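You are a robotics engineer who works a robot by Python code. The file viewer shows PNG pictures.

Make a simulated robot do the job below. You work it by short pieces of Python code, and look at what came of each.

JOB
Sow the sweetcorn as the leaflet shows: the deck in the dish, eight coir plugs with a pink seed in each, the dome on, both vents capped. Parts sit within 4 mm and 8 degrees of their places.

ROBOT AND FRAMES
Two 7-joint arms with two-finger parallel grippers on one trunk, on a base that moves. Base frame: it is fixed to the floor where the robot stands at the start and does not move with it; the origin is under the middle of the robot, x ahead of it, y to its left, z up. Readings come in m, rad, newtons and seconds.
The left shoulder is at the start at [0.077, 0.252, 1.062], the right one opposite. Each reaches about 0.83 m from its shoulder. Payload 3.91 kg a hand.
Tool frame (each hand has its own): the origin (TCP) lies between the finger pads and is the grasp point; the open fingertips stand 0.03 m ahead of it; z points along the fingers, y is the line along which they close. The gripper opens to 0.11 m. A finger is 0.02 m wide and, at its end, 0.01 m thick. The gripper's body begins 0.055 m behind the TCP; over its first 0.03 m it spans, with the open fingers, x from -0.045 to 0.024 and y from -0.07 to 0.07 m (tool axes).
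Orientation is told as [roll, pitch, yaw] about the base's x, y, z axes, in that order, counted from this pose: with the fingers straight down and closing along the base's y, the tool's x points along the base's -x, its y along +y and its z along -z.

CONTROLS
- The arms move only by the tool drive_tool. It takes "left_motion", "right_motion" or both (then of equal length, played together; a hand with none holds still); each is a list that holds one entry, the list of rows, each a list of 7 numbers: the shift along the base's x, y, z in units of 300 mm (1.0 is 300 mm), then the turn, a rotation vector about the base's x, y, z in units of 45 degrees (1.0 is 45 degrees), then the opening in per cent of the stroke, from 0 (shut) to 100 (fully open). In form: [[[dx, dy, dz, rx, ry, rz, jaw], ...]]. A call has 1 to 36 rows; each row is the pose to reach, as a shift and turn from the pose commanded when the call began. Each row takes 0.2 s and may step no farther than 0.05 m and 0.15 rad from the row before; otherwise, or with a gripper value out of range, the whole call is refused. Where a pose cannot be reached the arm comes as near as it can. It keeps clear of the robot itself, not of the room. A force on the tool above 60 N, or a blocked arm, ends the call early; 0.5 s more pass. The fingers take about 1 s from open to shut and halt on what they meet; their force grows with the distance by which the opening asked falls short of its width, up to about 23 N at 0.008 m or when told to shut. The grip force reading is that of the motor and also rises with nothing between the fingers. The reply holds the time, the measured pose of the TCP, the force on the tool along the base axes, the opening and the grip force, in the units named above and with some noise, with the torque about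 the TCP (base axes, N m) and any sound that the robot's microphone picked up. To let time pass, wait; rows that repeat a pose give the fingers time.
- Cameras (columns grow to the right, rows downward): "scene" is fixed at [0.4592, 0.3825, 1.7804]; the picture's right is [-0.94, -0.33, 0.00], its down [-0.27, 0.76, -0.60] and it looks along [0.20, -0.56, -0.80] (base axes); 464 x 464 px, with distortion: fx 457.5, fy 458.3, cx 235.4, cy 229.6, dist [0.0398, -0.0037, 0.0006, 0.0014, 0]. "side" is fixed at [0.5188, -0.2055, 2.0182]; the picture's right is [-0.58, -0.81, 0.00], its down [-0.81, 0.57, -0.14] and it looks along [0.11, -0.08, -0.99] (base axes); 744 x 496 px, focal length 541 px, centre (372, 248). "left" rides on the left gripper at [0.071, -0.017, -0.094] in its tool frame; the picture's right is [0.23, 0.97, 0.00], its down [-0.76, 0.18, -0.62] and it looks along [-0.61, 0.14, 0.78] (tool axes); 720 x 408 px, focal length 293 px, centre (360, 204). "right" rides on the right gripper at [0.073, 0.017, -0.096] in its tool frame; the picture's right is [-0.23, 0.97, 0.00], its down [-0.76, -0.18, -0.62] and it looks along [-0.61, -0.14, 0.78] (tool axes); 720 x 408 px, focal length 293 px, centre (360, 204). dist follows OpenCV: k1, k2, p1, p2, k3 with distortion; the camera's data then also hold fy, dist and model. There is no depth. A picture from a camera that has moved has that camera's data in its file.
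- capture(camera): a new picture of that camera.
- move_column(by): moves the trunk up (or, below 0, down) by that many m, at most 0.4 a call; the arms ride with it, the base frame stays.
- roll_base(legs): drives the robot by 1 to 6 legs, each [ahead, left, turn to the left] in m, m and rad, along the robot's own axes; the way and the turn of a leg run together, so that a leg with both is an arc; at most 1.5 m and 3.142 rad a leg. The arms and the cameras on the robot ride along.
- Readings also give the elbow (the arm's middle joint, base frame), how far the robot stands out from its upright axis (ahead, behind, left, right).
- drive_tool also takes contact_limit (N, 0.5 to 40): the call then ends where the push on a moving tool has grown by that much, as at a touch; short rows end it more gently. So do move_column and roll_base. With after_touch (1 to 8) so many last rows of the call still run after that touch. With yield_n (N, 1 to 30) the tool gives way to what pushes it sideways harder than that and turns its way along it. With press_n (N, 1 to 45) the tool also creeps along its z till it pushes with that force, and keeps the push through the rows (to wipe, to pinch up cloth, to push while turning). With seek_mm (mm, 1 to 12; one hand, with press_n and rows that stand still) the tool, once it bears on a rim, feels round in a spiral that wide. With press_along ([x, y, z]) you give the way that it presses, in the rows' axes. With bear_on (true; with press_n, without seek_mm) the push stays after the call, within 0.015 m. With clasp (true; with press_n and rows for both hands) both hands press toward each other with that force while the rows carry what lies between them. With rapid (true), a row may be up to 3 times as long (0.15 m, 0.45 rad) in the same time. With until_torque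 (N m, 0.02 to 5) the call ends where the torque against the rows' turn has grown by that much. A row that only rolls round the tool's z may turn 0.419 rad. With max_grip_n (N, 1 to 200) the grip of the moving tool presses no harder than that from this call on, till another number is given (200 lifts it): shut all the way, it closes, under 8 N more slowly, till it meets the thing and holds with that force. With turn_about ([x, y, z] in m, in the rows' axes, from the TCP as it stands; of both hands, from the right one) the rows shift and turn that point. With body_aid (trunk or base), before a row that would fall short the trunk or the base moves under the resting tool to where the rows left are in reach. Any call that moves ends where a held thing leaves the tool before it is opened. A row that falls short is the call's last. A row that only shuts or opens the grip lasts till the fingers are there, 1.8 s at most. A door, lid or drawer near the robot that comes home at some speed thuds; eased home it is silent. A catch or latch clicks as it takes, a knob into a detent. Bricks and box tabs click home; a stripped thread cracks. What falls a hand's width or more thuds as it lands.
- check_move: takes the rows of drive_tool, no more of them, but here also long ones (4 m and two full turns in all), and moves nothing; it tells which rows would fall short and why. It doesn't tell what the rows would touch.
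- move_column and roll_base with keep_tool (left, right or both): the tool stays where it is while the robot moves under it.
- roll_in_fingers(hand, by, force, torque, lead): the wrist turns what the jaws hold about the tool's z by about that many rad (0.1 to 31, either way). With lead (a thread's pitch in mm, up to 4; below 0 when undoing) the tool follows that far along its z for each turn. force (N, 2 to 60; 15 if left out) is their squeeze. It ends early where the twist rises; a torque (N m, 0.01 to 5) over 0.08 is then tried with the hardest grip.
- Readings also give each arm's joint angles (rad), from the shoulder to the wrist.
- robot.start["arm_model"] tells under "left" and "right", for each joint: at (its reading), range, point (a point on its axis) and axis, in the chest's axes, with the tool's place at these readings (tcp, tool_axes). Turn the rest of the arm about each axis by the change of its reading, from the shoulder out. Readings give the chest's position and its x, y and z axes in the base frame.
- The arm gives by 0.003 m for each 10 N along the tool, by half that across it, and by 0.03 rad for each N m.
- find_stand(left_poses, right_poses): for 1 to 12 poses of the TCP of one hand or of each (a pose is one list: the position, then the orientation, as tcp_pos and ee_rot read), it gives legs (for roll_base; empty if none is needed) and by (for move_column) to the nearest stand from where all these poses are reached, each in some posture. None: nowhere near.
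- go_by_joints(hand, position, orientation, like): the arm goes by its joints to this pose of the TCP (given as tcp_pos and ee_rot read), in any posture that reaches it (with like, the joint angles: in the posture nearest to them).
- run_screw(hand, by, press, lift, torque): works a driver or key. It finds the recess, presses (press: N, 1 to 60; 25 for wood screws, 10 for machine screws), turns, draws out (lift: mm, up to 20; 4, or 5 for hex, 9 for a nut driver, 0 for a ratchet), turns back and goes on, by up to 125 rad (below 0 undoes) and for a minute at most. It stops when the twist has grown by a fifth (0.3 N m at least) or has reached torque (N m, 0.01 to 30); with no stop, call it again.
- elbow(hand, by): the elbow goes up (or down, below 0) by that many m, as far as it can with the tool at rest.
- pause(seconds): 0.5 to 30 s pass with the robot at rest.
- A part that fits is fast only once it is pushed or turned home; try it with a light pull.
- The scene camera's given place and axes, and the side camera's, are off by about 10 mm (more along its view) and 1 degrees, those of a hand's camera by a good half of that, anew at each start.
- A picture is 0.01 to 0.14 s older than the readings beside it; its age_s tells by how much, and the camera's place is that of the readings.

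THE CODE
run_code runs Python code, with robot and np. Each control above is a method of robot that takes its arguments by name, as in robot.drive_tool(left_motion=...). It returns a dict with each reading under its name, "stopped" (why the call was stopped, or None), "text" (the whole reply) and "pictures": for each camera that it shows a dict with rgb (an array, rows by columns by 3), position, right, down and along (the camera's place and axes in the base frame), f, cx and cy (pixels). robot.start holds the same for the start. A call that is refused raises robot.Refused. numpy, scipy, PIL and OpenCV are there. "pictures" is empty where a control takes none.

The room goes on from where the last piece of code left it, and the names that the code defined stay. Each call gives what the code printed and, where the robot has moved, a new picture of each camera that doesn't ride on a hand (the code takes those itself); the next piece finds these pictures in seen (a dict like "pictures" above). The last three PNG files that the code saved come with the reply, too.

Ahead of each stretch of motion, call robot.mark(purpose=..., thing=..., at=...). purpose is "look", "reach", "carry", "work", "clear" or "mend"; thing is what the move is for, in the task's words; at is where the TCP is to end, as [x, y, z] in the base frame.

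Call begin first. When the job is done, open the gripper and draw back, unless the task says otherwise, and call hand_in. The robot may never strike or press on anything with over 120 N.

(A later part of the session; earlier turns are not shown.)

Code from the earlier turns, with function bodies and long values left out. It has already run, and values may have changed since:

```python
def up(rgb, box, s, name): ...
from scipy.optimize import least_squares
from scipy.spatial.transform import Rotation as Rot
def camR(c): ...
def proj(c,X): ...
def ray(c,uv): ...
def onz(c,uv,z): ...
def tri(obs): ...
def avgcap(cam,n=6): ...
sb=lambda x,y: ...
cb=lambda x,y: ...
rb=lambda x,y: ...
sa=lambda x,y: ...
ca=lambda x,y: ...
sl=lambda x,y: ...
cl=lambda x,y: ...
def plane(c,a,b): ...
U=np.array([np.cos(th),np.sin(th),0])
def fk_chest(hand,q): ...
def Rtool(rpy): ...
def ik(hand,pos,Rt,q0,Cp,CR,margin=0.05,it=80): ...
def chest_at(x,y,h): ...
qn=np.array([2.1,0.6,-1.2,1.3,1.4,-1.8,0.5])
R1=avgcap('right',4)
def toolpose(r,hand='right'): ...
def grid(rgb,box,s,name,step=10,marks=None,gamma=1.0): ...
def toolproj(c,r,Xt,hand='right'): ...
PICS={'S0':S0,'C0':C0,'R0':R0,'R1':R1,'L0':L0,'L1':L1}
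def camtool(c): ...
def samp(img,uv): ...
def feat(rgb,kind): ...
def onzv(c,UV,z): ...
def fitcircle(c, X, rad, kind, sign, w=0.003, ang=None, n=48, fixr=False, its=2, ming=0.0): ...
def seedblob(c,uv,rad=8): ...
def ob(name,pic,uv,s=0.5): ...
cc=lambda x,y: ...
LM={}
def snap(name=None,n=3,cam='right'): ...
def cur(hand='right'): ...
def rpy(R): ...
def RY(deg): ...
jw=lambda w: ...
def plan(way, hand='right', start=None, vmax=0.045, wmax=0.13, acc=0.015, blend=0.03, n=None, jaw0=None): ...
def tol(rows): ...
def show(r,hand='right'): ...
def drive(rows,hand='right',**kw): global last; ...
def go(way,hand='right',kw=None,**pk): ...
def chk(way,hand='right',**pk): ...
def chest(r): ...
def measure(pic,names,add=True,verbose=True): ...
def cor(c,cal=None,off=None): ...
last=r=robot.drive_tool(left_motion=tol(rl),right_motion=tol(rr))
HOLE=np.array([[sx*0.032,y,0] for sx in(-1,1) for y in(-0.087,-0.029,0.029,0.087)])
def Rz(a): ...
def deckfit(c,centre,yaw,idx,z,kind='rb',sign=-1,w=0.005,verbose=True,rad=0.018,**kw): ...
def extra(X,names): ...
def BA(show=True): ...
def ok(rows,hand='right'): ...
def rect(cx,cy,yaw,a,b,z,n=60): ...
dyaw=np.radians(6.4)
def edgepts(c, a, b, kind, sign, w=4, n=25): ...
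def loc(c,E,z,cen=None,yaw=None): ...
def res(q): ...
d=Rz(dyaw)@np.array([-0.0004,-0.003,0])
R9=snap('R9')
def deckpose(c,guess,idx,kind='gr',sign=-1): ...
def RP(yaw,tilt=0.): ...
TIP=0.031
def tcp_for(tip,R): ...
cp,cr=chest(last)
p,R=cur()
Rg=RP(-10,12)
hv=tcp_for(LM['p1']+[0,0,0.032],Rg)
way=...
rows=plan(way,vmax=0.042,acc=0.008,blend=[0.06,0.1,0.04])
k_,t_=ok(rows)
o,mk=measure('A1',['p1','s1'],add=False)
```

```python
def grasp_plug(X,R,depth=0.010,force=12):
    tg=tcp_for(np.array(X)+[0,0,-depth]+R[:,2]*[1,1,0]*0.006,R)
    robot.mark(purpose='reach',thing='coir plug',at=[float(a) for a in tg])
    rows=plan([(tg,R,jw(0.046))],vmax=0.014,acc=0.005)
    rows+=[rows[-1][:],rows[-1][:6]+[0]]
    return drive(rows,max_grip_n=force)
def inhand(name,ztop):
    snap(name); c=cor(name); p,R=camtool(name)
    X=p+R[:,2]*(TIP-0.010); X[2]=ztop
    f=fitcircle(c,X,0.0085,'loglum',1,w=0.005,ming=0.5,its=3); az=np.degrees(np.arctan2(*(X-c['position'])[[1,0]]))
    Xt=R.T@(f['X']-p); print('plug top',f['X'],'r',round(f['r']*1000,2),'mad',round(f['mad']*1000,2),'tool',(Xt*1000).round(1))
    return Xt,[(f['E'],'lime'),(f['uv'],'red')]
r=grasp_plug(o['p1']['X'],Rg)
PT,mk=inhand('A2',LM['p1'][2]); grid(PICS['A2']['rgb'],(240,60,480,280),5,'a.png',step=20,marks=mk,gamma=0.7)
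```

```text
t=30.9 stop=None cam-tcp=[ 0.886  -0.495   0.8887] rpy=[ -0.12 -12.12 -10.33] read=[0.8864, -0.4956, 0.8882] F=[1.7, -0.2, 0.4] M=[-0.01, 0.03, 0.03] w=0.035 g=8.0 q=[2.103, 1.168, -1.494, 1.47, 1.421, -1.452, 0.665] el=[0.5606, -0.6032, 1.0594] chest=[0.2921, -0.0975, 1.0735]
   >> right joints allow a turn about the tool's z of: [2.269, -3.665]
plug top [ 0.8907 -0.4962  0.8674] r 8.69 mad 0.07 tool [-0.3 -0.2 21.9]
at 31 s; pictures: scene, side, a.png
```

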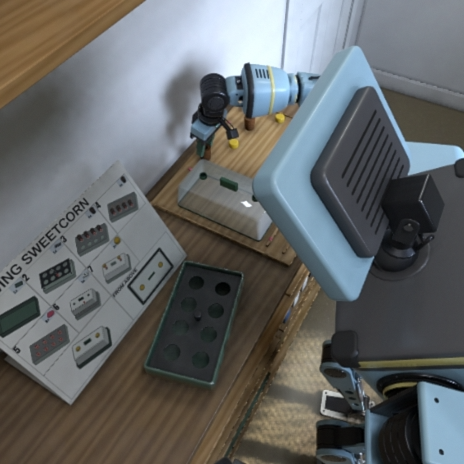

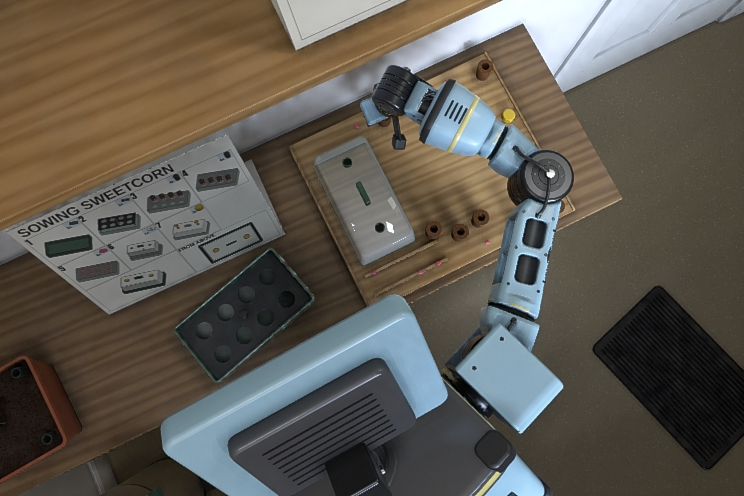

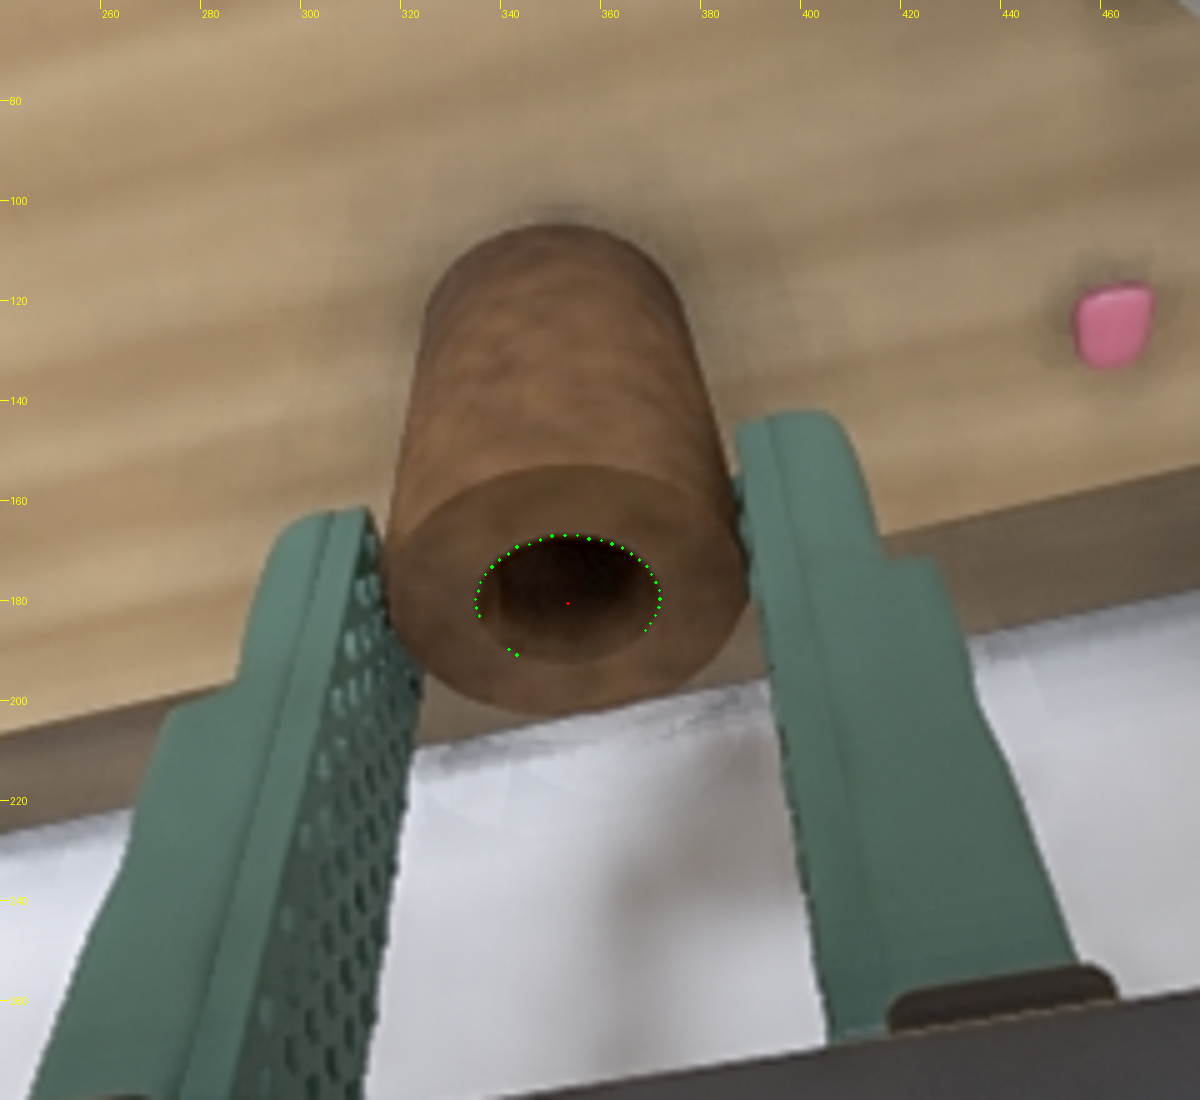

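```python
DK=np.array([0.6998,-0.0012,0.8513]); DYAW=np.radians(6.2)
def hole(i,z=None): 
    X=DK+Rz(DYAW)@(1.0025*HOLE[i]); 
    if z is not None: X[2]=z
    return X
PLUGTOP=0.8670
def carry_plug(i,PT,tilt,via,blend,hover=0.052,yaw=6.2,**pk):
    R=RP(yaw,tilt); tg=hole(i,PLUGTOP+hover)-R@PT
    way=[(q,Rq,0) for q,Rq in via]+[([tg[0],tg[1]-0.015,0.995],R,0),(tg,R,0)]
    rows=plan(way,**{**dict(vmax=0.042,acc=0.008),**pk},blend=blend+[0.05]); k_,t_=ok(rows); print(len(rows),t_); assert k_
    robot.mark(purpose='carry',thing='coir plug',at=[float(a) for a in tg-[0,0,hover]])
    return drive(rows)
p,R=cur()
r=carry_plug(7,PT,12.1,[([p[0]-0.005,p[1],1.015],None),([0.765,-0.26,1.02],RP(0,12.1))],[0.05,0.1],hover=0.056)
snap('A3'); c=cor('A3'); mk=[(proj(c,np.array([hole(i) for i in range(8)])),'red')]
grid(PICS['A3']['rgb'],(0,0,720,408),2,'a.png',step=50,marks=mk,gamma=0.6)
```

```text
23 every row is in reach
t=36.0 stop=None cam-tcp=[0.718  0.0871 0.9409] rpy=[ -0.15 -12.02   6.61] read=[0.718, 0.0885, 0.9421] F=[-0.2, 0.4, -0.7] M=[0.03, 0.0, -0.01] w=0.035 g=11.2 q=[2.271, -0.093, -1.541, 1.337, 1.491, -1.607, 1.492] el=[0.6633, -0.2217, 1.1098] chest=[0.2899, -0.0958, 1.0745]
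   >> right joints allow a turn about the tool's z of: [1.571, -4.363]
at 36 s; pictures: scene, side, a.png
```

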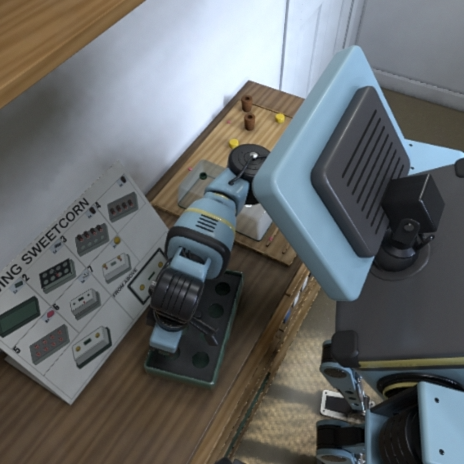

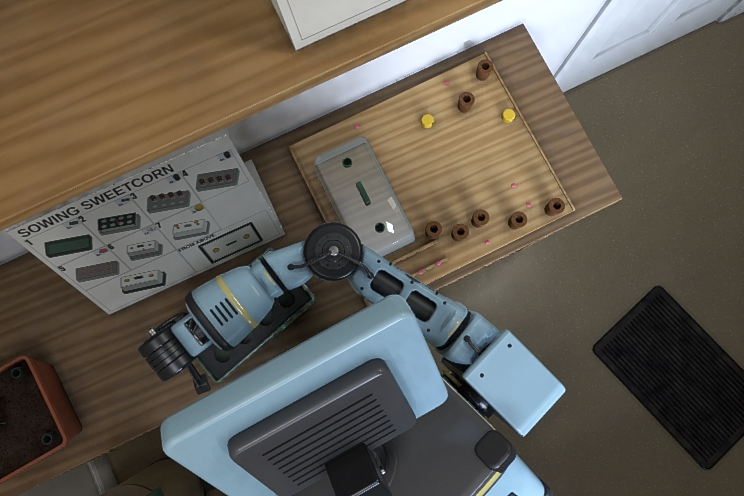

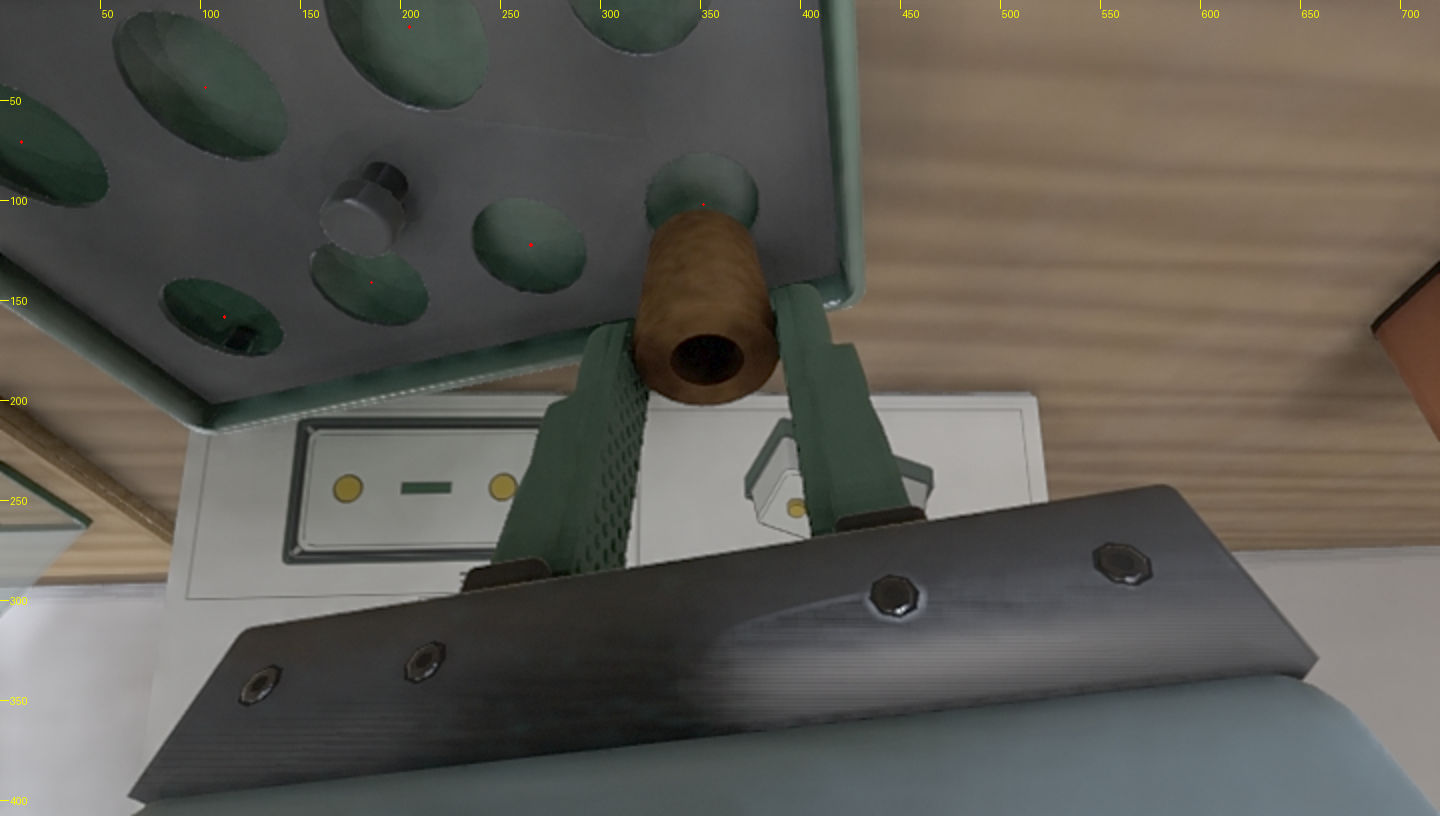

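```python
def find_hole(name,i,others):
    c=cor(name); X=hole(i); az=np.degrees(np.arctan2(*(X-c['position'])[[1,0]])); mk=[]
    f=fitcircle(c,X+[0,0,0.001],0.0185,'gr',-1,w=0.005,ang=(az+95,az+265),n=40,its=3); mk+=[(f['E'],'lime'),(f['uv'],'red')]
    print('target arc d',((f['X']-X)*1000).round(1),'r',round(f['r']*1000,2),round(f['mad']*1000,2))
    f2=fitcircle(c,X+[0,0,0.001],0.0185,'gr',-1,w=0.005,ang=(az+95,az+265),n=40,its=3,fixr=True); print('  fixed r d',((f2['X']-X)*1000).round(1))
    for j in others:
        g=fitcircle(c,hole(j),0.018,'gr',-1,w=0.005,its=3); mk+=[(g['E'],'lime'),(g['uv'],'red')]; print(j,'d',((g['X']-hole(j))*1000).round(1),'r',round(g['r']*1000,2),round(g['mad']*1000,2))
    return f2['X'],mk
def held_plug(name,PT):
    c=cor(name); p,R=camtool(name); X=p+R@PT; az=np.degrees(np.arctan2(*(X-c['position'])[[1,0]]))
    f=fitcircle(c,X,0.0085,'loglum',1,w=0.004,ming=0.5,its=3)
    b=fitcircle(c,X-[0,0,0.0435],0.0146,'rg',-1,w=0.004,ang=(az+110,az+250),n=30,its=3,fixr=True)
    print('held top d',((f['X']-X)*1000).round(1),'r',round(f['r']*1000,2),'bottom d',((b['X']-X)*1000).round(1),round(b['mad']*1000,2))
    return f['X'],b['X'],[(f['E'],'cyan'),(b['E'],'cyan')]
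H,mk=find_hole('A3',7,[6,4,1,2]); tp_,bt_,mk2=held_plug('A3',PT); held_plug('A2',PT)
grid(PICS['A3']['rgb'],(200,50,440,220),5,'a.png',step=20,marks=mk+mk2,gamma=0.6)
print('hole-plug',(H-tp_)*1000,(H-bt_)*1000)
```

```text
target arc d [ 0.7 -0.4  1. ] r 17.9 0.13
  fixed r d [ 1.4 -0.6  1. ]
6 d [ 1.1 -0.4  0. ] r 17.8 0.21
4 d [ 1.3 -1.5  0. ] r 18.19 0.29
1 d [ 0.9 -0.3  0. ] r 17.62 0.29
2 d [ 1. -0.  0.] r 17.83 0.18
held top d [-0.1  0.   0. ] r 8.72 bottom d [  0.5   0.  -43.5] 0.14
held top d [-0. -0.  0.] r 8.7 bottom d [  5.3  -2.  -43.5] 0.36
hole-plug [  1.0077   1.0155 -67.2301] [  0.4074   1.0577 -23.7301]
at 36 s; pictures: a.png
```

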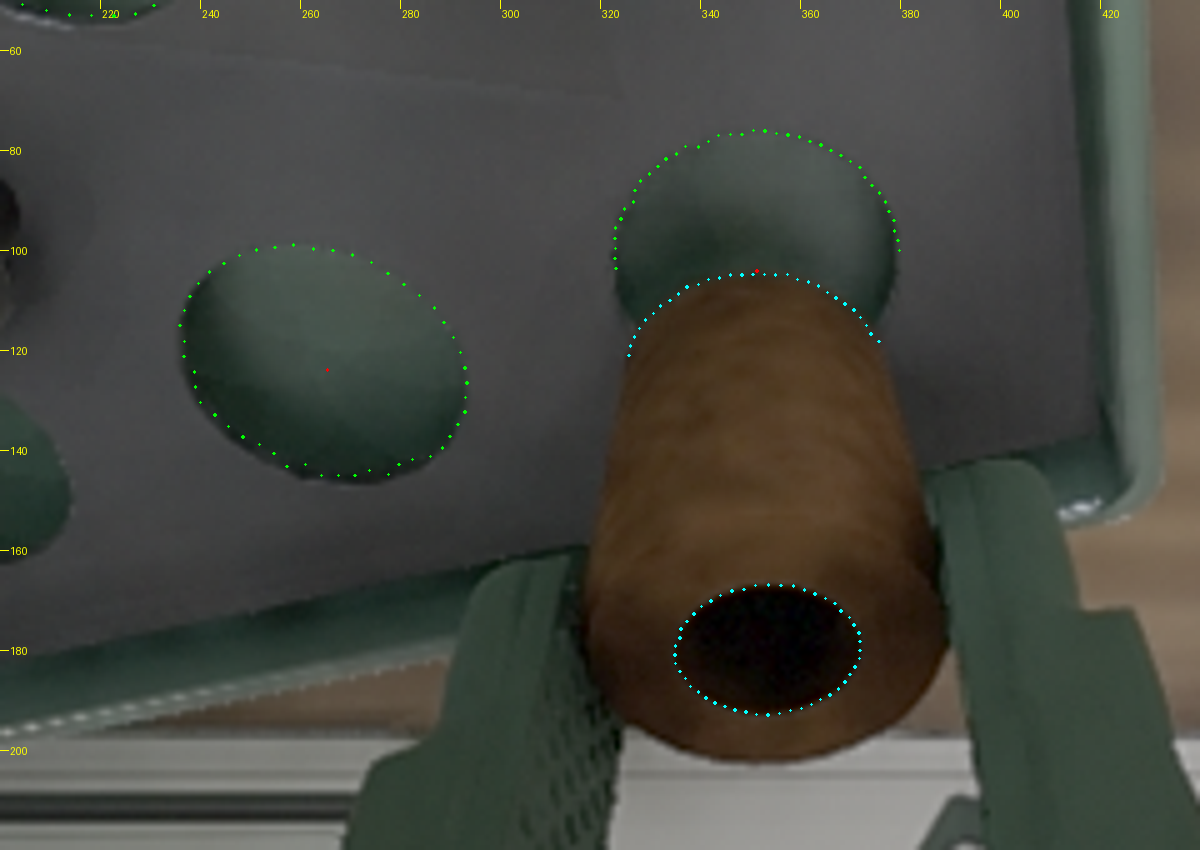

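```python
def seat_plug(d,tp_,over=0.003):
    p,R=cur(); dz=tp_[2]-PLUGTOP
    robot.mark(purpose='carry',thing='coir plug',at=[float(a) for a in p+[d[0],d[1],-dz]])
    r=go([(p+[d[0],d[1],-0.012],None,0),(p+[d[0],d[1],-dz-over],None,0)],vmax=0.005,acc=0.004,blend=0.004,kw=dict(contact_limit=3))
    q,_=cur(); print('went down',round((p[2]-q[2])*1000,1),'of',round(dz*1000,1)); return r
r=seat_plug([0.0006,0.0011],tp_)
snap('A4'); held_plug('A4',PT); grid(PICS['A4']['rgb'],(0,0,720,408),2,'a.png',step=50,gamma=0.6)
```

```text
t=38.6 stop=None cam-tcp=[0.7192 0.0893 0.8887] rpy=[ -0.14 -11.98   6.65] read=[0.7172, 0.0887, 0.8894] F=[0.2, -0.5, 0.4] M=[-0.01, 0.01, -0.03] w=0.035 g=10.9 q=[2.208, -0.093, -1.613, 1.351, 1.442, -1.529, 1.515] el=[0.6616, -0.2235, 1.0816] chest=[0.2912, -0.0964, 1.0701]
   >> right joints allow a turn about the tool's z of: [1.745, -4.538]
went down 52.2 of 52.5
held top d [-0.1  0.1  0. ] r 8.72 bottom d [ -2.2  -1.3 -43.5] 0.29
at 39 s; pictures: scene, side, a.png
```

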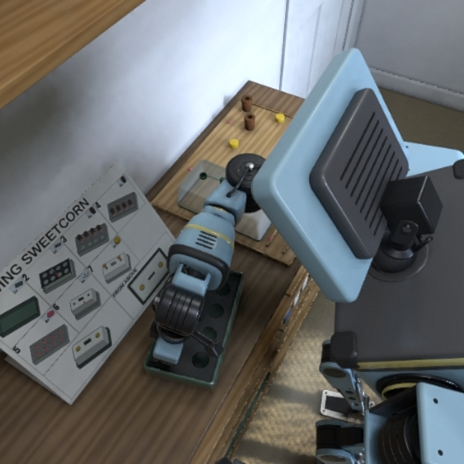

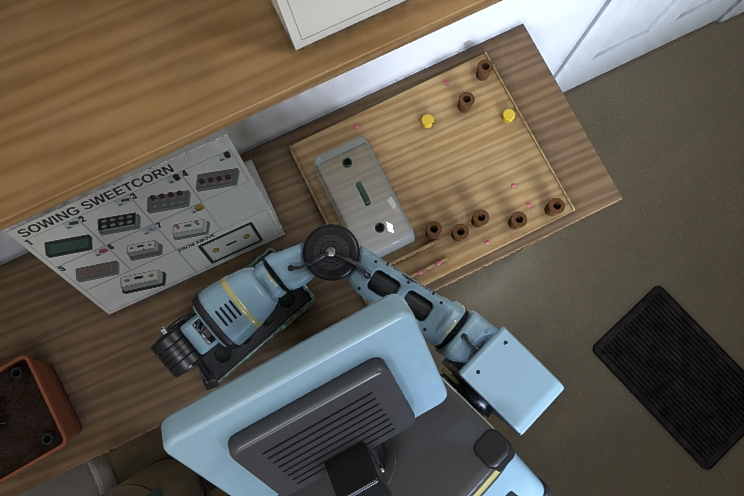

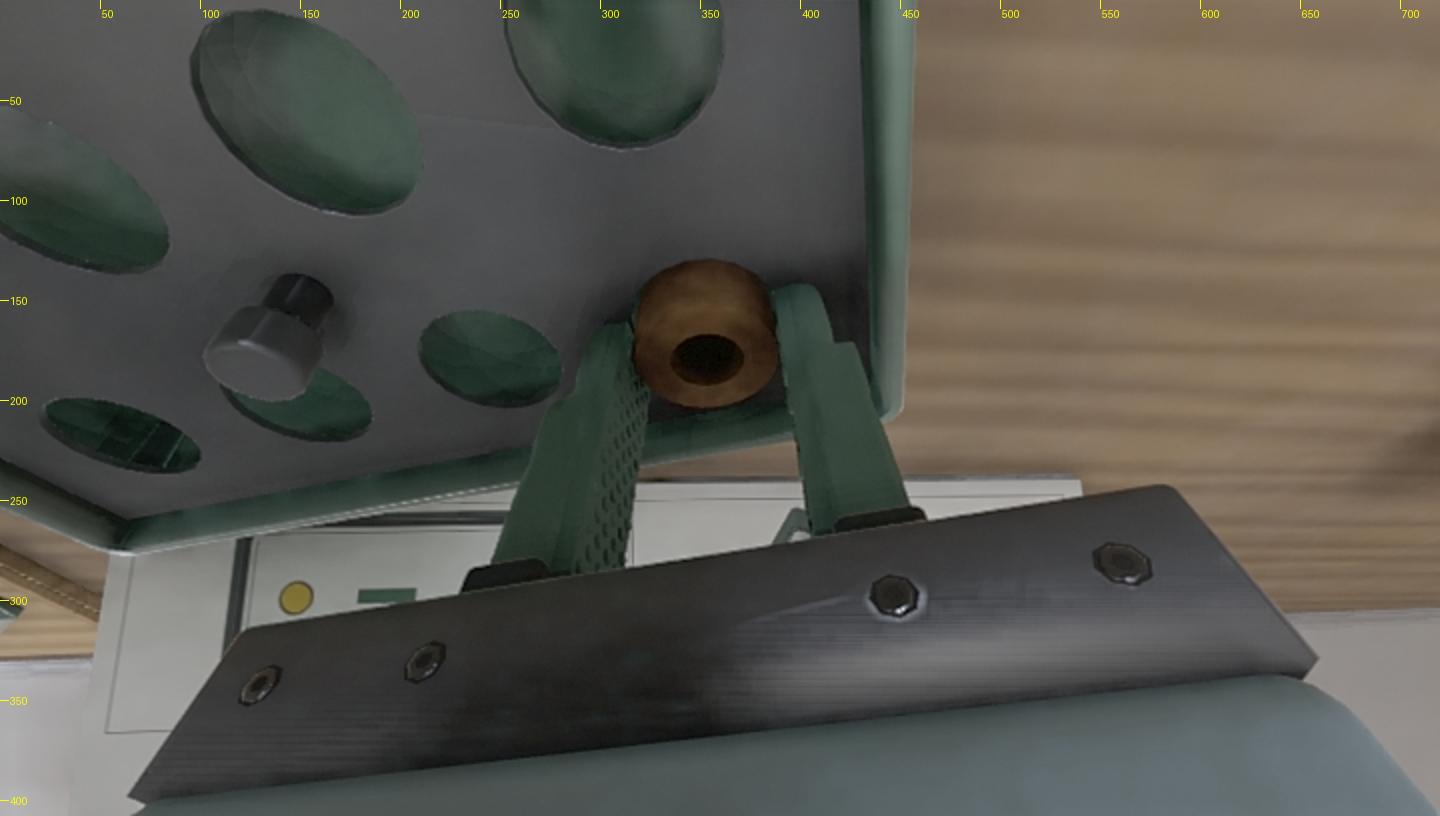

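```python
def release(thing,w,at_z=0.99):
    p,R=cur(); robot.mark(purpose='clear',thing=thing,at=[float(p[0]),float(p[1]),at_z]); return drive([[0,0,0,0,0,0,jw(w)]])
def reach_plug(k,yaw,tilt,via,blend,name,w=0.054,also=()):
    p,R=cur(); Rg=RP(yaw,tilt); hv=tcp_for(LM[k]+[0,0,0.032],Rg)
    d=np.r_[(via[-1][0][:2]-hv[:2]),0]; d=d/np.linalg.norm(d)*0.02
    way=[([p[0],p[1],0.995],None,None)]+[(q,Rq,jw(0.05)) for q,Rq in via]+[([hv[0]+d[0],hv[1]+d[1],0.99],Rg,jw(w)),(hv,Rg,jw(w))]
    rows=plan(way,vmax=0.044,acc=0.008,blend=[0.06]+blend+[0.04]); k_,t_=ok(rows); print(len(rows),t_); assert k_
    robot.mark(purpose='reach',thing='coir plug',at=[float(a) for a in tcp_for(LM[k]+[0,0,-0.010],Rg)])
    drive(rows); snap(name); o,mk=measure(name,[k,*also],add=False)
    grid(PICS[name]['rgb'],(0,0,720,408),1.5,'a.png',step=50,marks=mk,gamma=0.8); return o[k]['X'],Rg
release('coir plug',0.044)
X,Rg=reach_plug('p3',-20,15,[(np.array([0.76,-0.27,1.005]),RP(-4,13))],[0.1],'A5',also=['s2'])
```

```text
t=39.2 stop=None cam-tcp=[0.7189 0.0897 0.8882] rpy=[ -0.2  -12.12   6.67] read=[0.7175, 0.0908, 0.8884] F=[0.2, 0.2, 2.2] M=[0.01, 0.03, 0.02] w=0.044 g=0.6 q=[2.206, -0.096, -1.613, 1.349, 1.44, -1.529, 1.515] el=[0.6632, -0.22, 1.0837] chest=[0.2911, -0.0964, 1.0701]
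   >> right joints allow a turn about the tool's z of: [1.745, -4.538]
27 every row is in reach
t=44.9 stop=None cam-tcp=[ 0.844  -0.7469  0.9295] rpy=[  0.32 -15.01 -20.17] read=[0.8431, -0.7455, 0.9305] F=[0.7, 0.1, 0.4] M=[0.0, -0.01, 0.0] w=0.0533 g=0.0 q=[2.159, 1.367, -1.417, 0.99, 1.443, -1.463, 0.148] el=[0.5073, -0.6408, 1.068] chest=[0.2913, -0.0964, 1.073]
   >> right joints allow a turn about the tool's z of: [2.793, -3.142]
p3 [ 0.8523 -0.7482  0.8673] d(mm) [ 0.4 -0.1] r 8.57 mad 0.05 30
s2 [ 0.8843 -0.6683  0.8263] d(mm) [1.4 0.2] r 0 mad 0 0
at 45 s; pictures: scene, side, a.png
```

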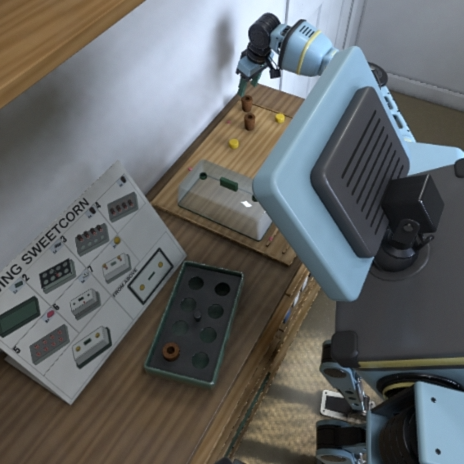

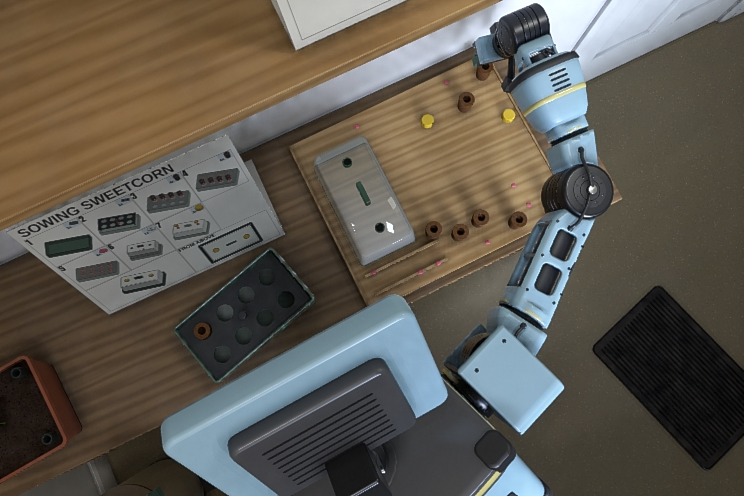

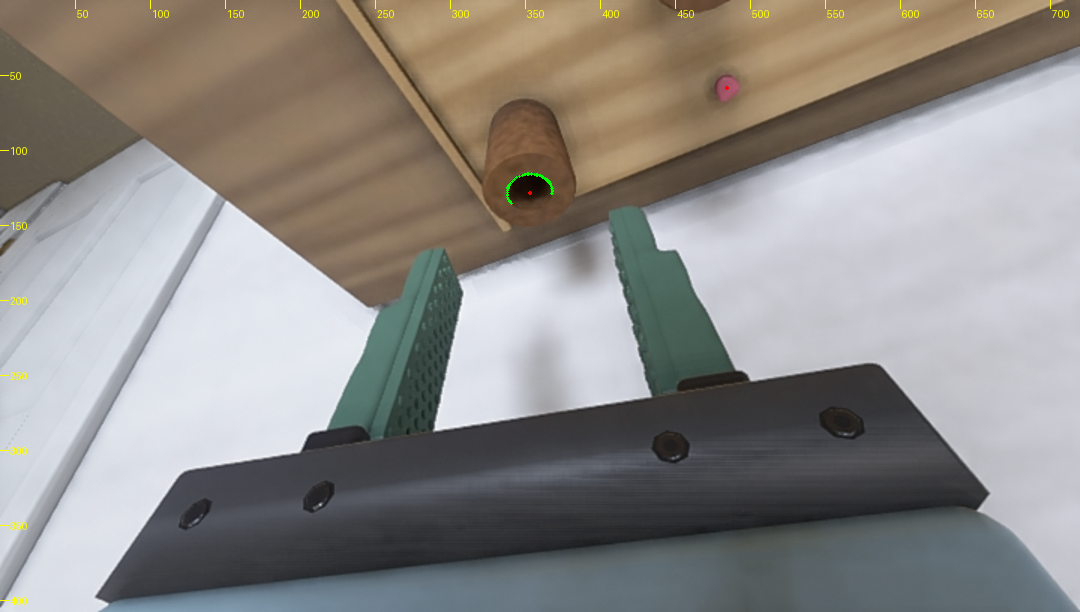

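```python
TIP=0.0335
def inhand(name,ztop):
    snap(name); c=cor(name); p,R=camtool(name)
    X=p+R[:,2]*(TIP-0.010); X[2]=ztop
    f=fitcircle(c,X,0.0086,'loglum',1,w=0.005,ming=0.5,its=3)
    Xt=R.T@(f['X']-p); print('plug top',f['X'],'r',round(f['r']*1000,2),'mad',round(f['mad']*1000,2),'tool',(Xt*1000).round(1))
    assert abs(f['r']-0.0087)<0.0006 and np.abs(Xt[:2]).max()<0.005
    return Xt,[(f['E'],'lime'),(f['uv'],'red')]
r=grasp_plug(X,Rg); assert 0.032<r['right_width']<0.037 and abs(r['right_ft_force'][2])<4
PT,mk=inhand('A6',LM['p3'][2])
p,R=cur(); tl=-np.degrees(rpy(R)[1])
r=carry_plug(6,PT,tl,[([p[0]-0.01,p[1]+0.015,1.01],None),([0.765,-0.26,1.02],RP(0,tl))],[0.06,0.1],hover=0.056,vmax=0.045)
snap('A7'); H,mk=find_hole('A7',6,[4,1]); tp_,bt_,mk2=held_plug('A7',PT); print('hole-plug',(H-tp_)*1000,(H-bt_)*1000)
grid(PICS['A7']['rgb'],(100,0,560,260),3,'a.png',step=20,marks=mk+mk2,gamma=0.6)
```

```text
t=47.5 stop=None cam-tcp=[ 0.8453 -0.7453  0.8876] rpy=[ -0.   -14.56 -20.12] read=[0.8456, -0.7443, 0.8897] F=[-0.6, -1.0, 0.4] M=[0.01, 0.01, -0.01] w=0.0353 g=11.2 q=[2.059, 1.365, -1.431, 0.99, 1.48, -1.367, 0.159] el=[0.5046, -0.638, 1.0605] chest=[0.2912, -0.0963, 1.073]
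   >> right joints allow a turn about the tool's z of: [2.793, -3.142]
plug top [ 0.8502 -0.747   0.8673] r 8.57 mad 0.06 tool [ 0.   0.1 21. ]
26 every row is in reach
t=53.0 stop=None cam-tcp=[0.7232 0.0302 0.9451] rpy=[  0.09 -14.84   6.2 ] read=[0.7227, 0.0323, 0.9456] F=[0.8, -0.1, 0.1] M=[-0.02, -0.01, -0.03] w=0.035 g=11.8 q=[2.3, 0.091, -1.552, 1.58, 1.477, -1.6, 1.557] el=[0.6766, -0.2809, 1.1162] chest=[0.2911, -0.0969, 1.0692]
   >> right joints allow a turn about the tool's z of: [1.571, -4.538]
target arc d [-0.3  1.4  1. ] r 18.17 0.13
  fixed r d [0.2 1.2 1. ]
4 d [-0.2  0.9  0. ] r 17.54 0.41
1 d [-0.1  1.6  0. ] r 17.79 0.16
held top d [-0.1  0.   0. ] r 8.65 bottom d [  1.4  -0.1 -43.5] 0.08
hole-plug [  0.3453   1.476  -72.4832] [ -1.1567   1.6037 -28.9832]
at 53 s; pictures: scene, side, a.png
```

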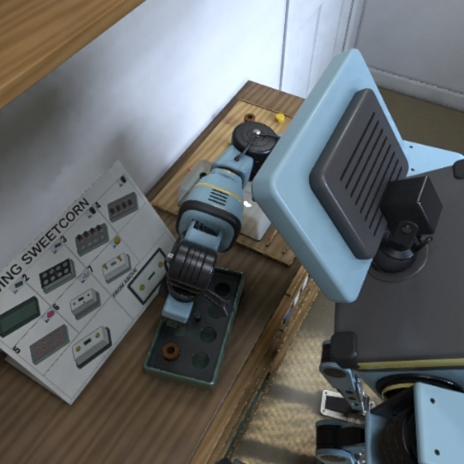

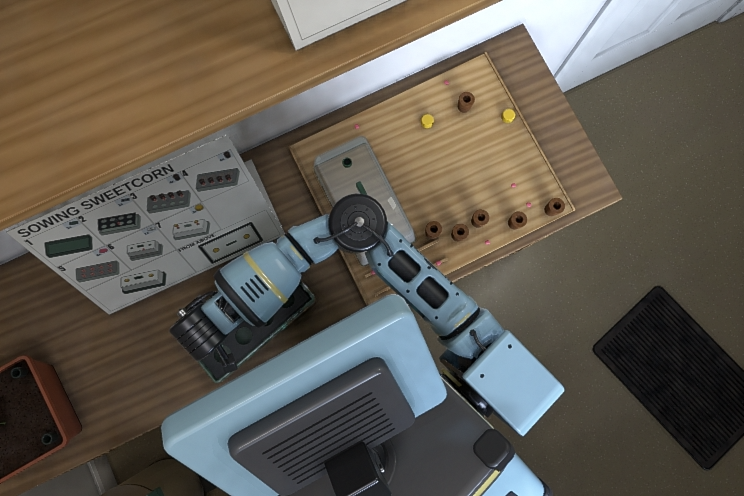

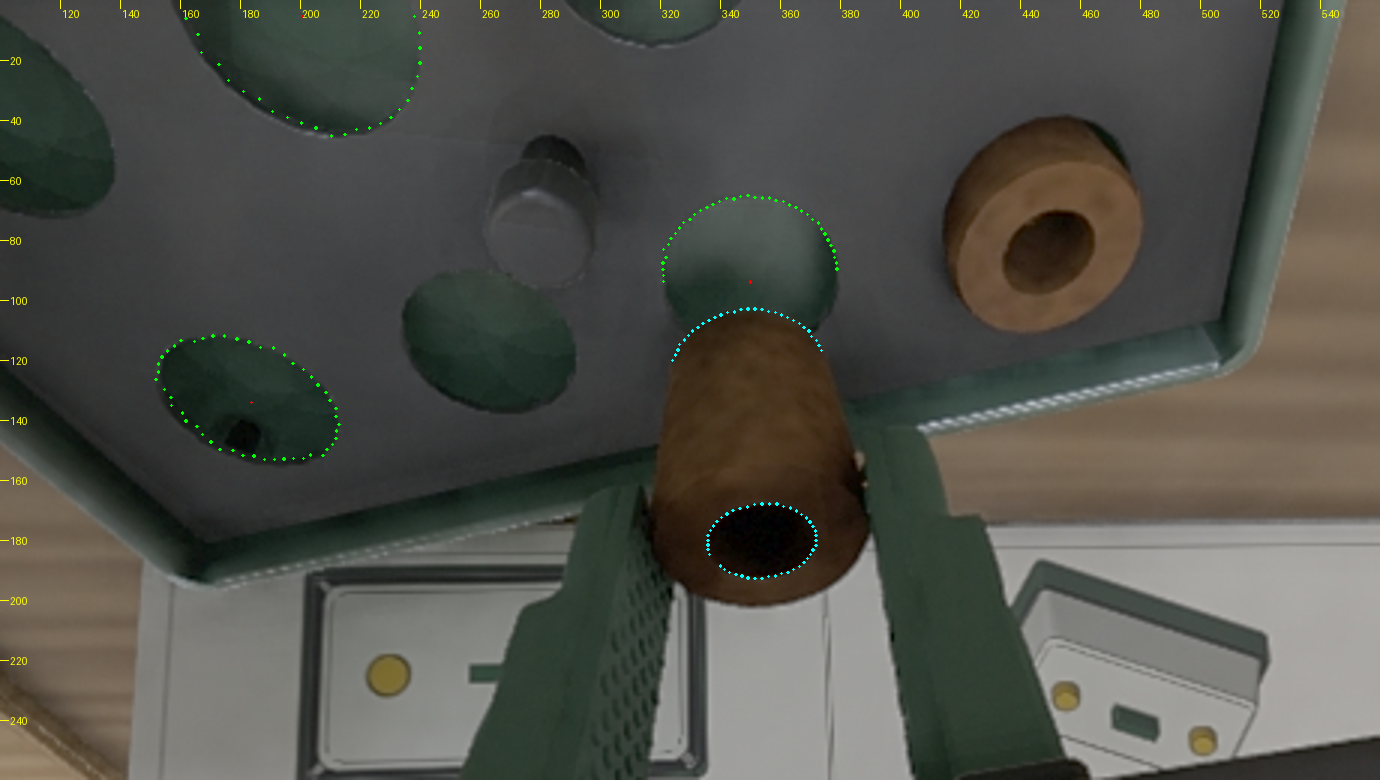

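```python
r=seat_plug([-0.0018,0.0015],tp_-[0,0,0.001],over=0.001)
snap('A8'); held_plug('A8',PT); grid(PICS['A8']['rgb'],(100,40,560,300),3,'a.png',step=20,gamma=0.6)
```

```text
t=55.9 stop=None cam-tcp=[0.7211 0.0306 0.8881] rpy=[  0.16 -14.61   6.1 ] read=[0.7207, 0.033, 0.8893] F=[-0.1, 0.0, 1.4] M=[0.01, 0.0, 0.0] w=0.035 g=11.3 q=[2.206, 0.091, -1.611, 1.606, 1.381, -1.539, 1.595] el=[0.6822, -0.2821, 1.0816] chest=[0.291, -0.097, 1.0693]
   >> right joints allow a turn about the tool's z of: [1.396, -4.538]
went down 57.0 of 56.8
held top d [-0.1 -0.   0. ] r 8.62 bottom d [  1.7   0.5 -43.5] 0.27
at 56 s; pictures: scene, side, a.png
```

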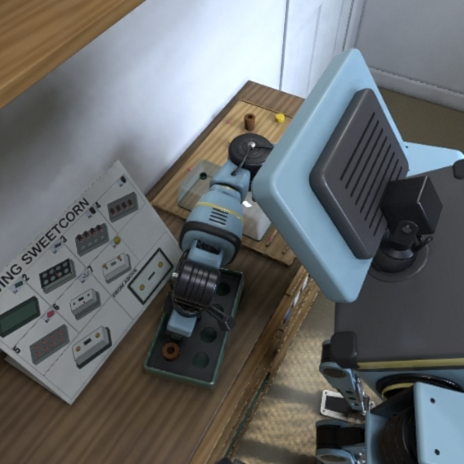

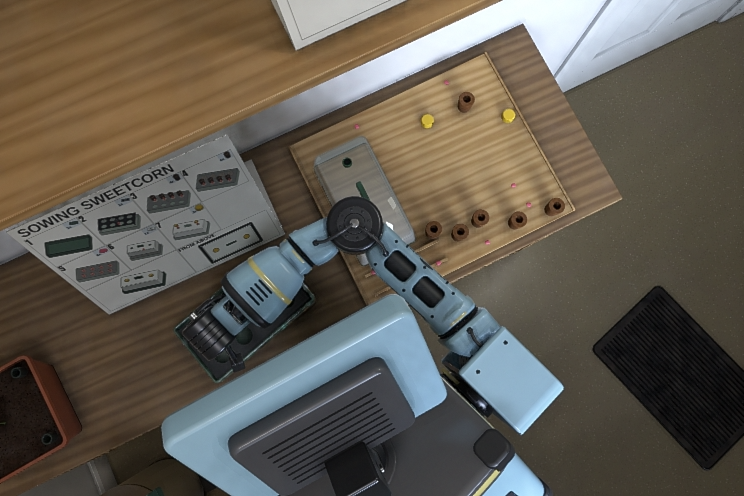

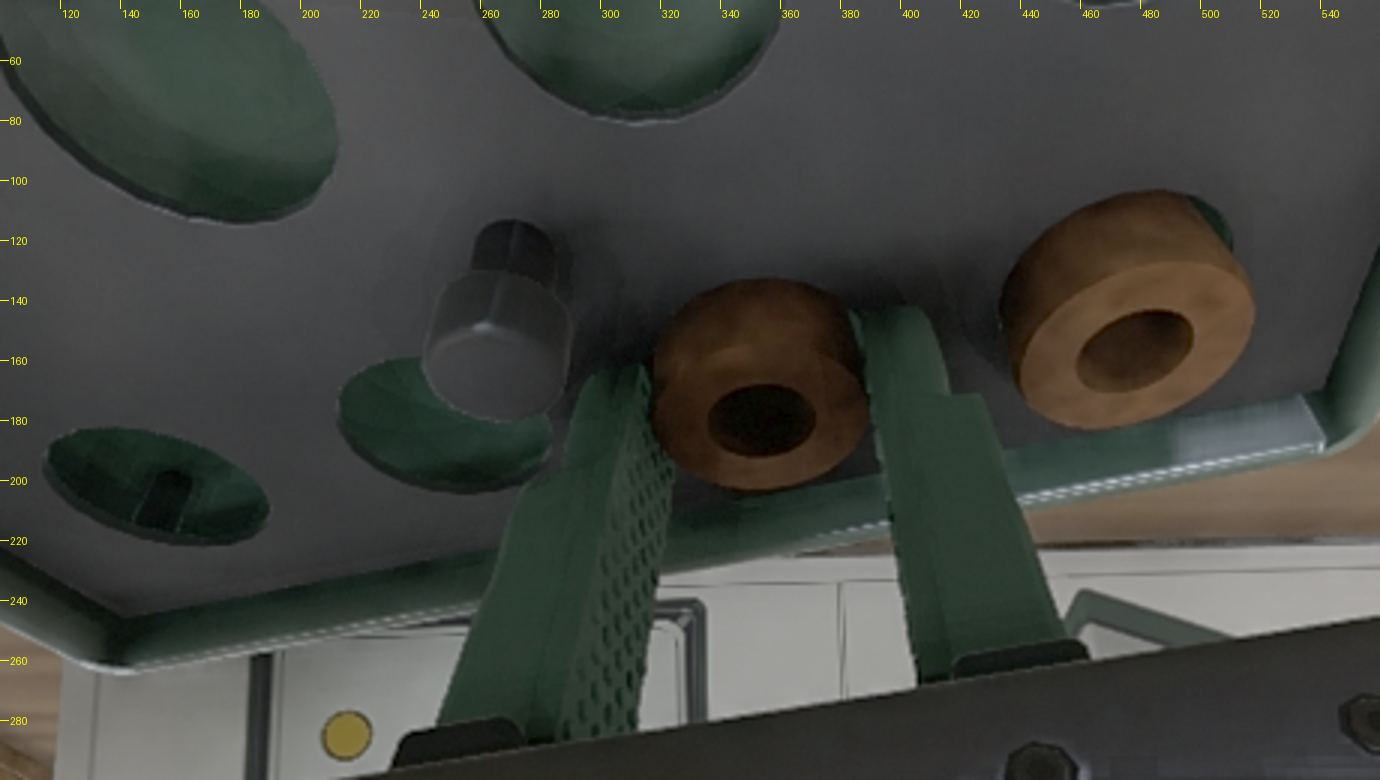

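```python
release('coir plug',0.044)
X,Rg=reach_plug('p2',-15,7,[(np.array([0.75,-0.27,1.005]),RP(-2,11))],[0.1],'A9',also=['s2'])
```

```text
t=56.5 stop=None cam-tcp=[0.7217 0.0318 0.8878] rpy=[  0.07 -14.78   6.14] read=[0.7214, 0.0331, 0.8886] F=[0.9, 0.1, 0.5] M=[-0.04, 0.01, 0.01] w=0.044 g=0.0 q=[2.206, 0.091, -1.613, 1.607, 1.379, -1.538, 1.595] el=[0.6822, -0.2821, 1.0816] chest=[0.291, -0.097, 1.0693]
   >> right joints allow a turn about the tool's z of: [1.396, -4.538]
24 every row is in reach
t=61.7 stop=None cam-tcp=[ 0.8097 -0.6669  0.9325] rpy=[ -0.27  -7.16 -14.94] read=[0.8086, -0.6649, 0.9325] F=[-0.4, 0.3, 0.3] M=[0.04, 0.0, 0.03] w=0.054 g=0.1 q=[2.175, 1.442, -1.438, 1.335, 1.491, -1.625, 0.326] el=[0.4813, -0.6498, 1.0677] chest=[0.2903, -0.0971, 1.0741]
   >> right joints allow a turn about the tool's z of: [2.618, -3.316]
p2 [ 0.8145 -0.6684  0.8673] d(mm) [ 1.2 -1.1] r 8.57 mad 0.07 32
s2 [ 0.8847 -0.6694  0.8263] d(mm) [ 1.7 -1. ] r 0 mad 0 0
at 62 s; pictures: scene, side, a.png
```

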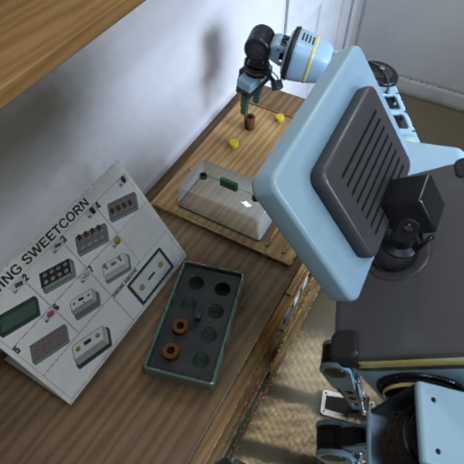

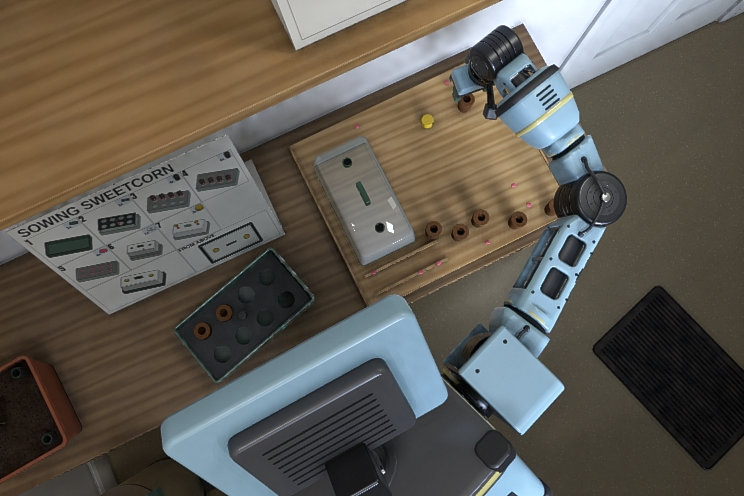

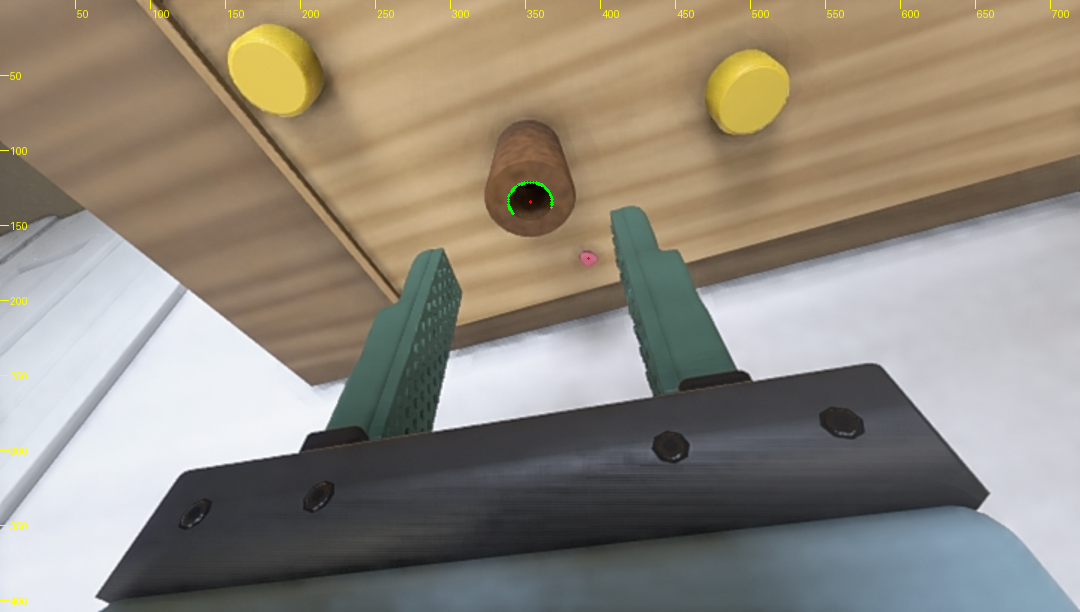

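```python
r=grasp_plug(X,Rg); assert 0.032<r['right_width']<0.037 and abs(r['right_ft_force'][2])<4
PT,mk=inhand('A10',LM['p2'][2])
p,R=cur(); tl=-np.degrees(rpy(R)[1])
r=carry_plug(5,PT,tl,[([p[0]-0.002,p[1]+0.015,1.01],None),([0.755,-0.26,1.02],RP(0,tl))],[0.06,0.1],hover=0.056,vmax=0.045)
snap('A11'); H,mk=find_hole('A11',5,[4,0,1]); tp_,bt_,mk2=held_plug('A11',PT); print('hole-plug',(H-tp_)*1000,(H-bt_)*1000)
grid(PICS['A11']['rgb'],(140,0,600,260),3,'a.png',step=20,marks=mk+mk2,gamma=0.6)
```

```text
t=64.2 stop=None cam-tcp=[ 0.81   -0.6677  0.8912] rpy=[  0.06  -6.61 -14.96] read=[0.8097, -0.6654, 0.8905] F=[-0.2, 0.0, -0.2] M=[0.0, 0.02, 0.02] w=0.0349 g=10.4 q=[2.084, 1.449, -1.464, 1.332, 1.515, -1.515, 0.323] el=[0.4783, -0.6484, 1.0602] chest=[0.2904, -0.0971, 1.0741]
   >> right joints allow a turn about the tool's z of: [2.618, -3.316]
plug top [ 0.8137 -0.669   0.8673] r 8.75 mad 0.06 tool [-1.1 -0.4 24.2]
22 every row is in reach
t=68.9 stop=None cam-tcp=[ 0.7321 -0.0246  0.9465] rpy=[-0.16 -6.85  6.43] read=[0.7331, -0.025, 0.9474] F=[-1.1, 0.3, 0.6] M=[0.0, -0.06, 0.02] w=0.0349 g=10.6 q=[2.272, 0.244, -1.518, 1.639, 1.59, -1.635, 1.463] el=[0.6807, -0.3351, 1.1094] chest=[0.2908, -0.097, 1.0725]
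   >> right joints allow a turn about the tool's z of: [1.571, -4.363]
target arc d [-1.3  2.6  1. ] r 17.61 0.15
  fixed r d [-0.2  2.4  1. ]
4 d [-0.3  2.3  0. ] r 17.98 0.3
0 d [-0.7  2.6  0. ] r 17.83 0.18
1 d [-0.5  2.7  0. ] r 18.17 0.18
held top d [-0.  0.  0.] r 8.77 bottom d [  0.3  -0.2 -43.5] 0.1
hole-plug [ -1.4903   0.1974 -70.3081] [ -1.8425   0.3993 -26.8081]
at 69 s; pictures: scene, side, a.png
```

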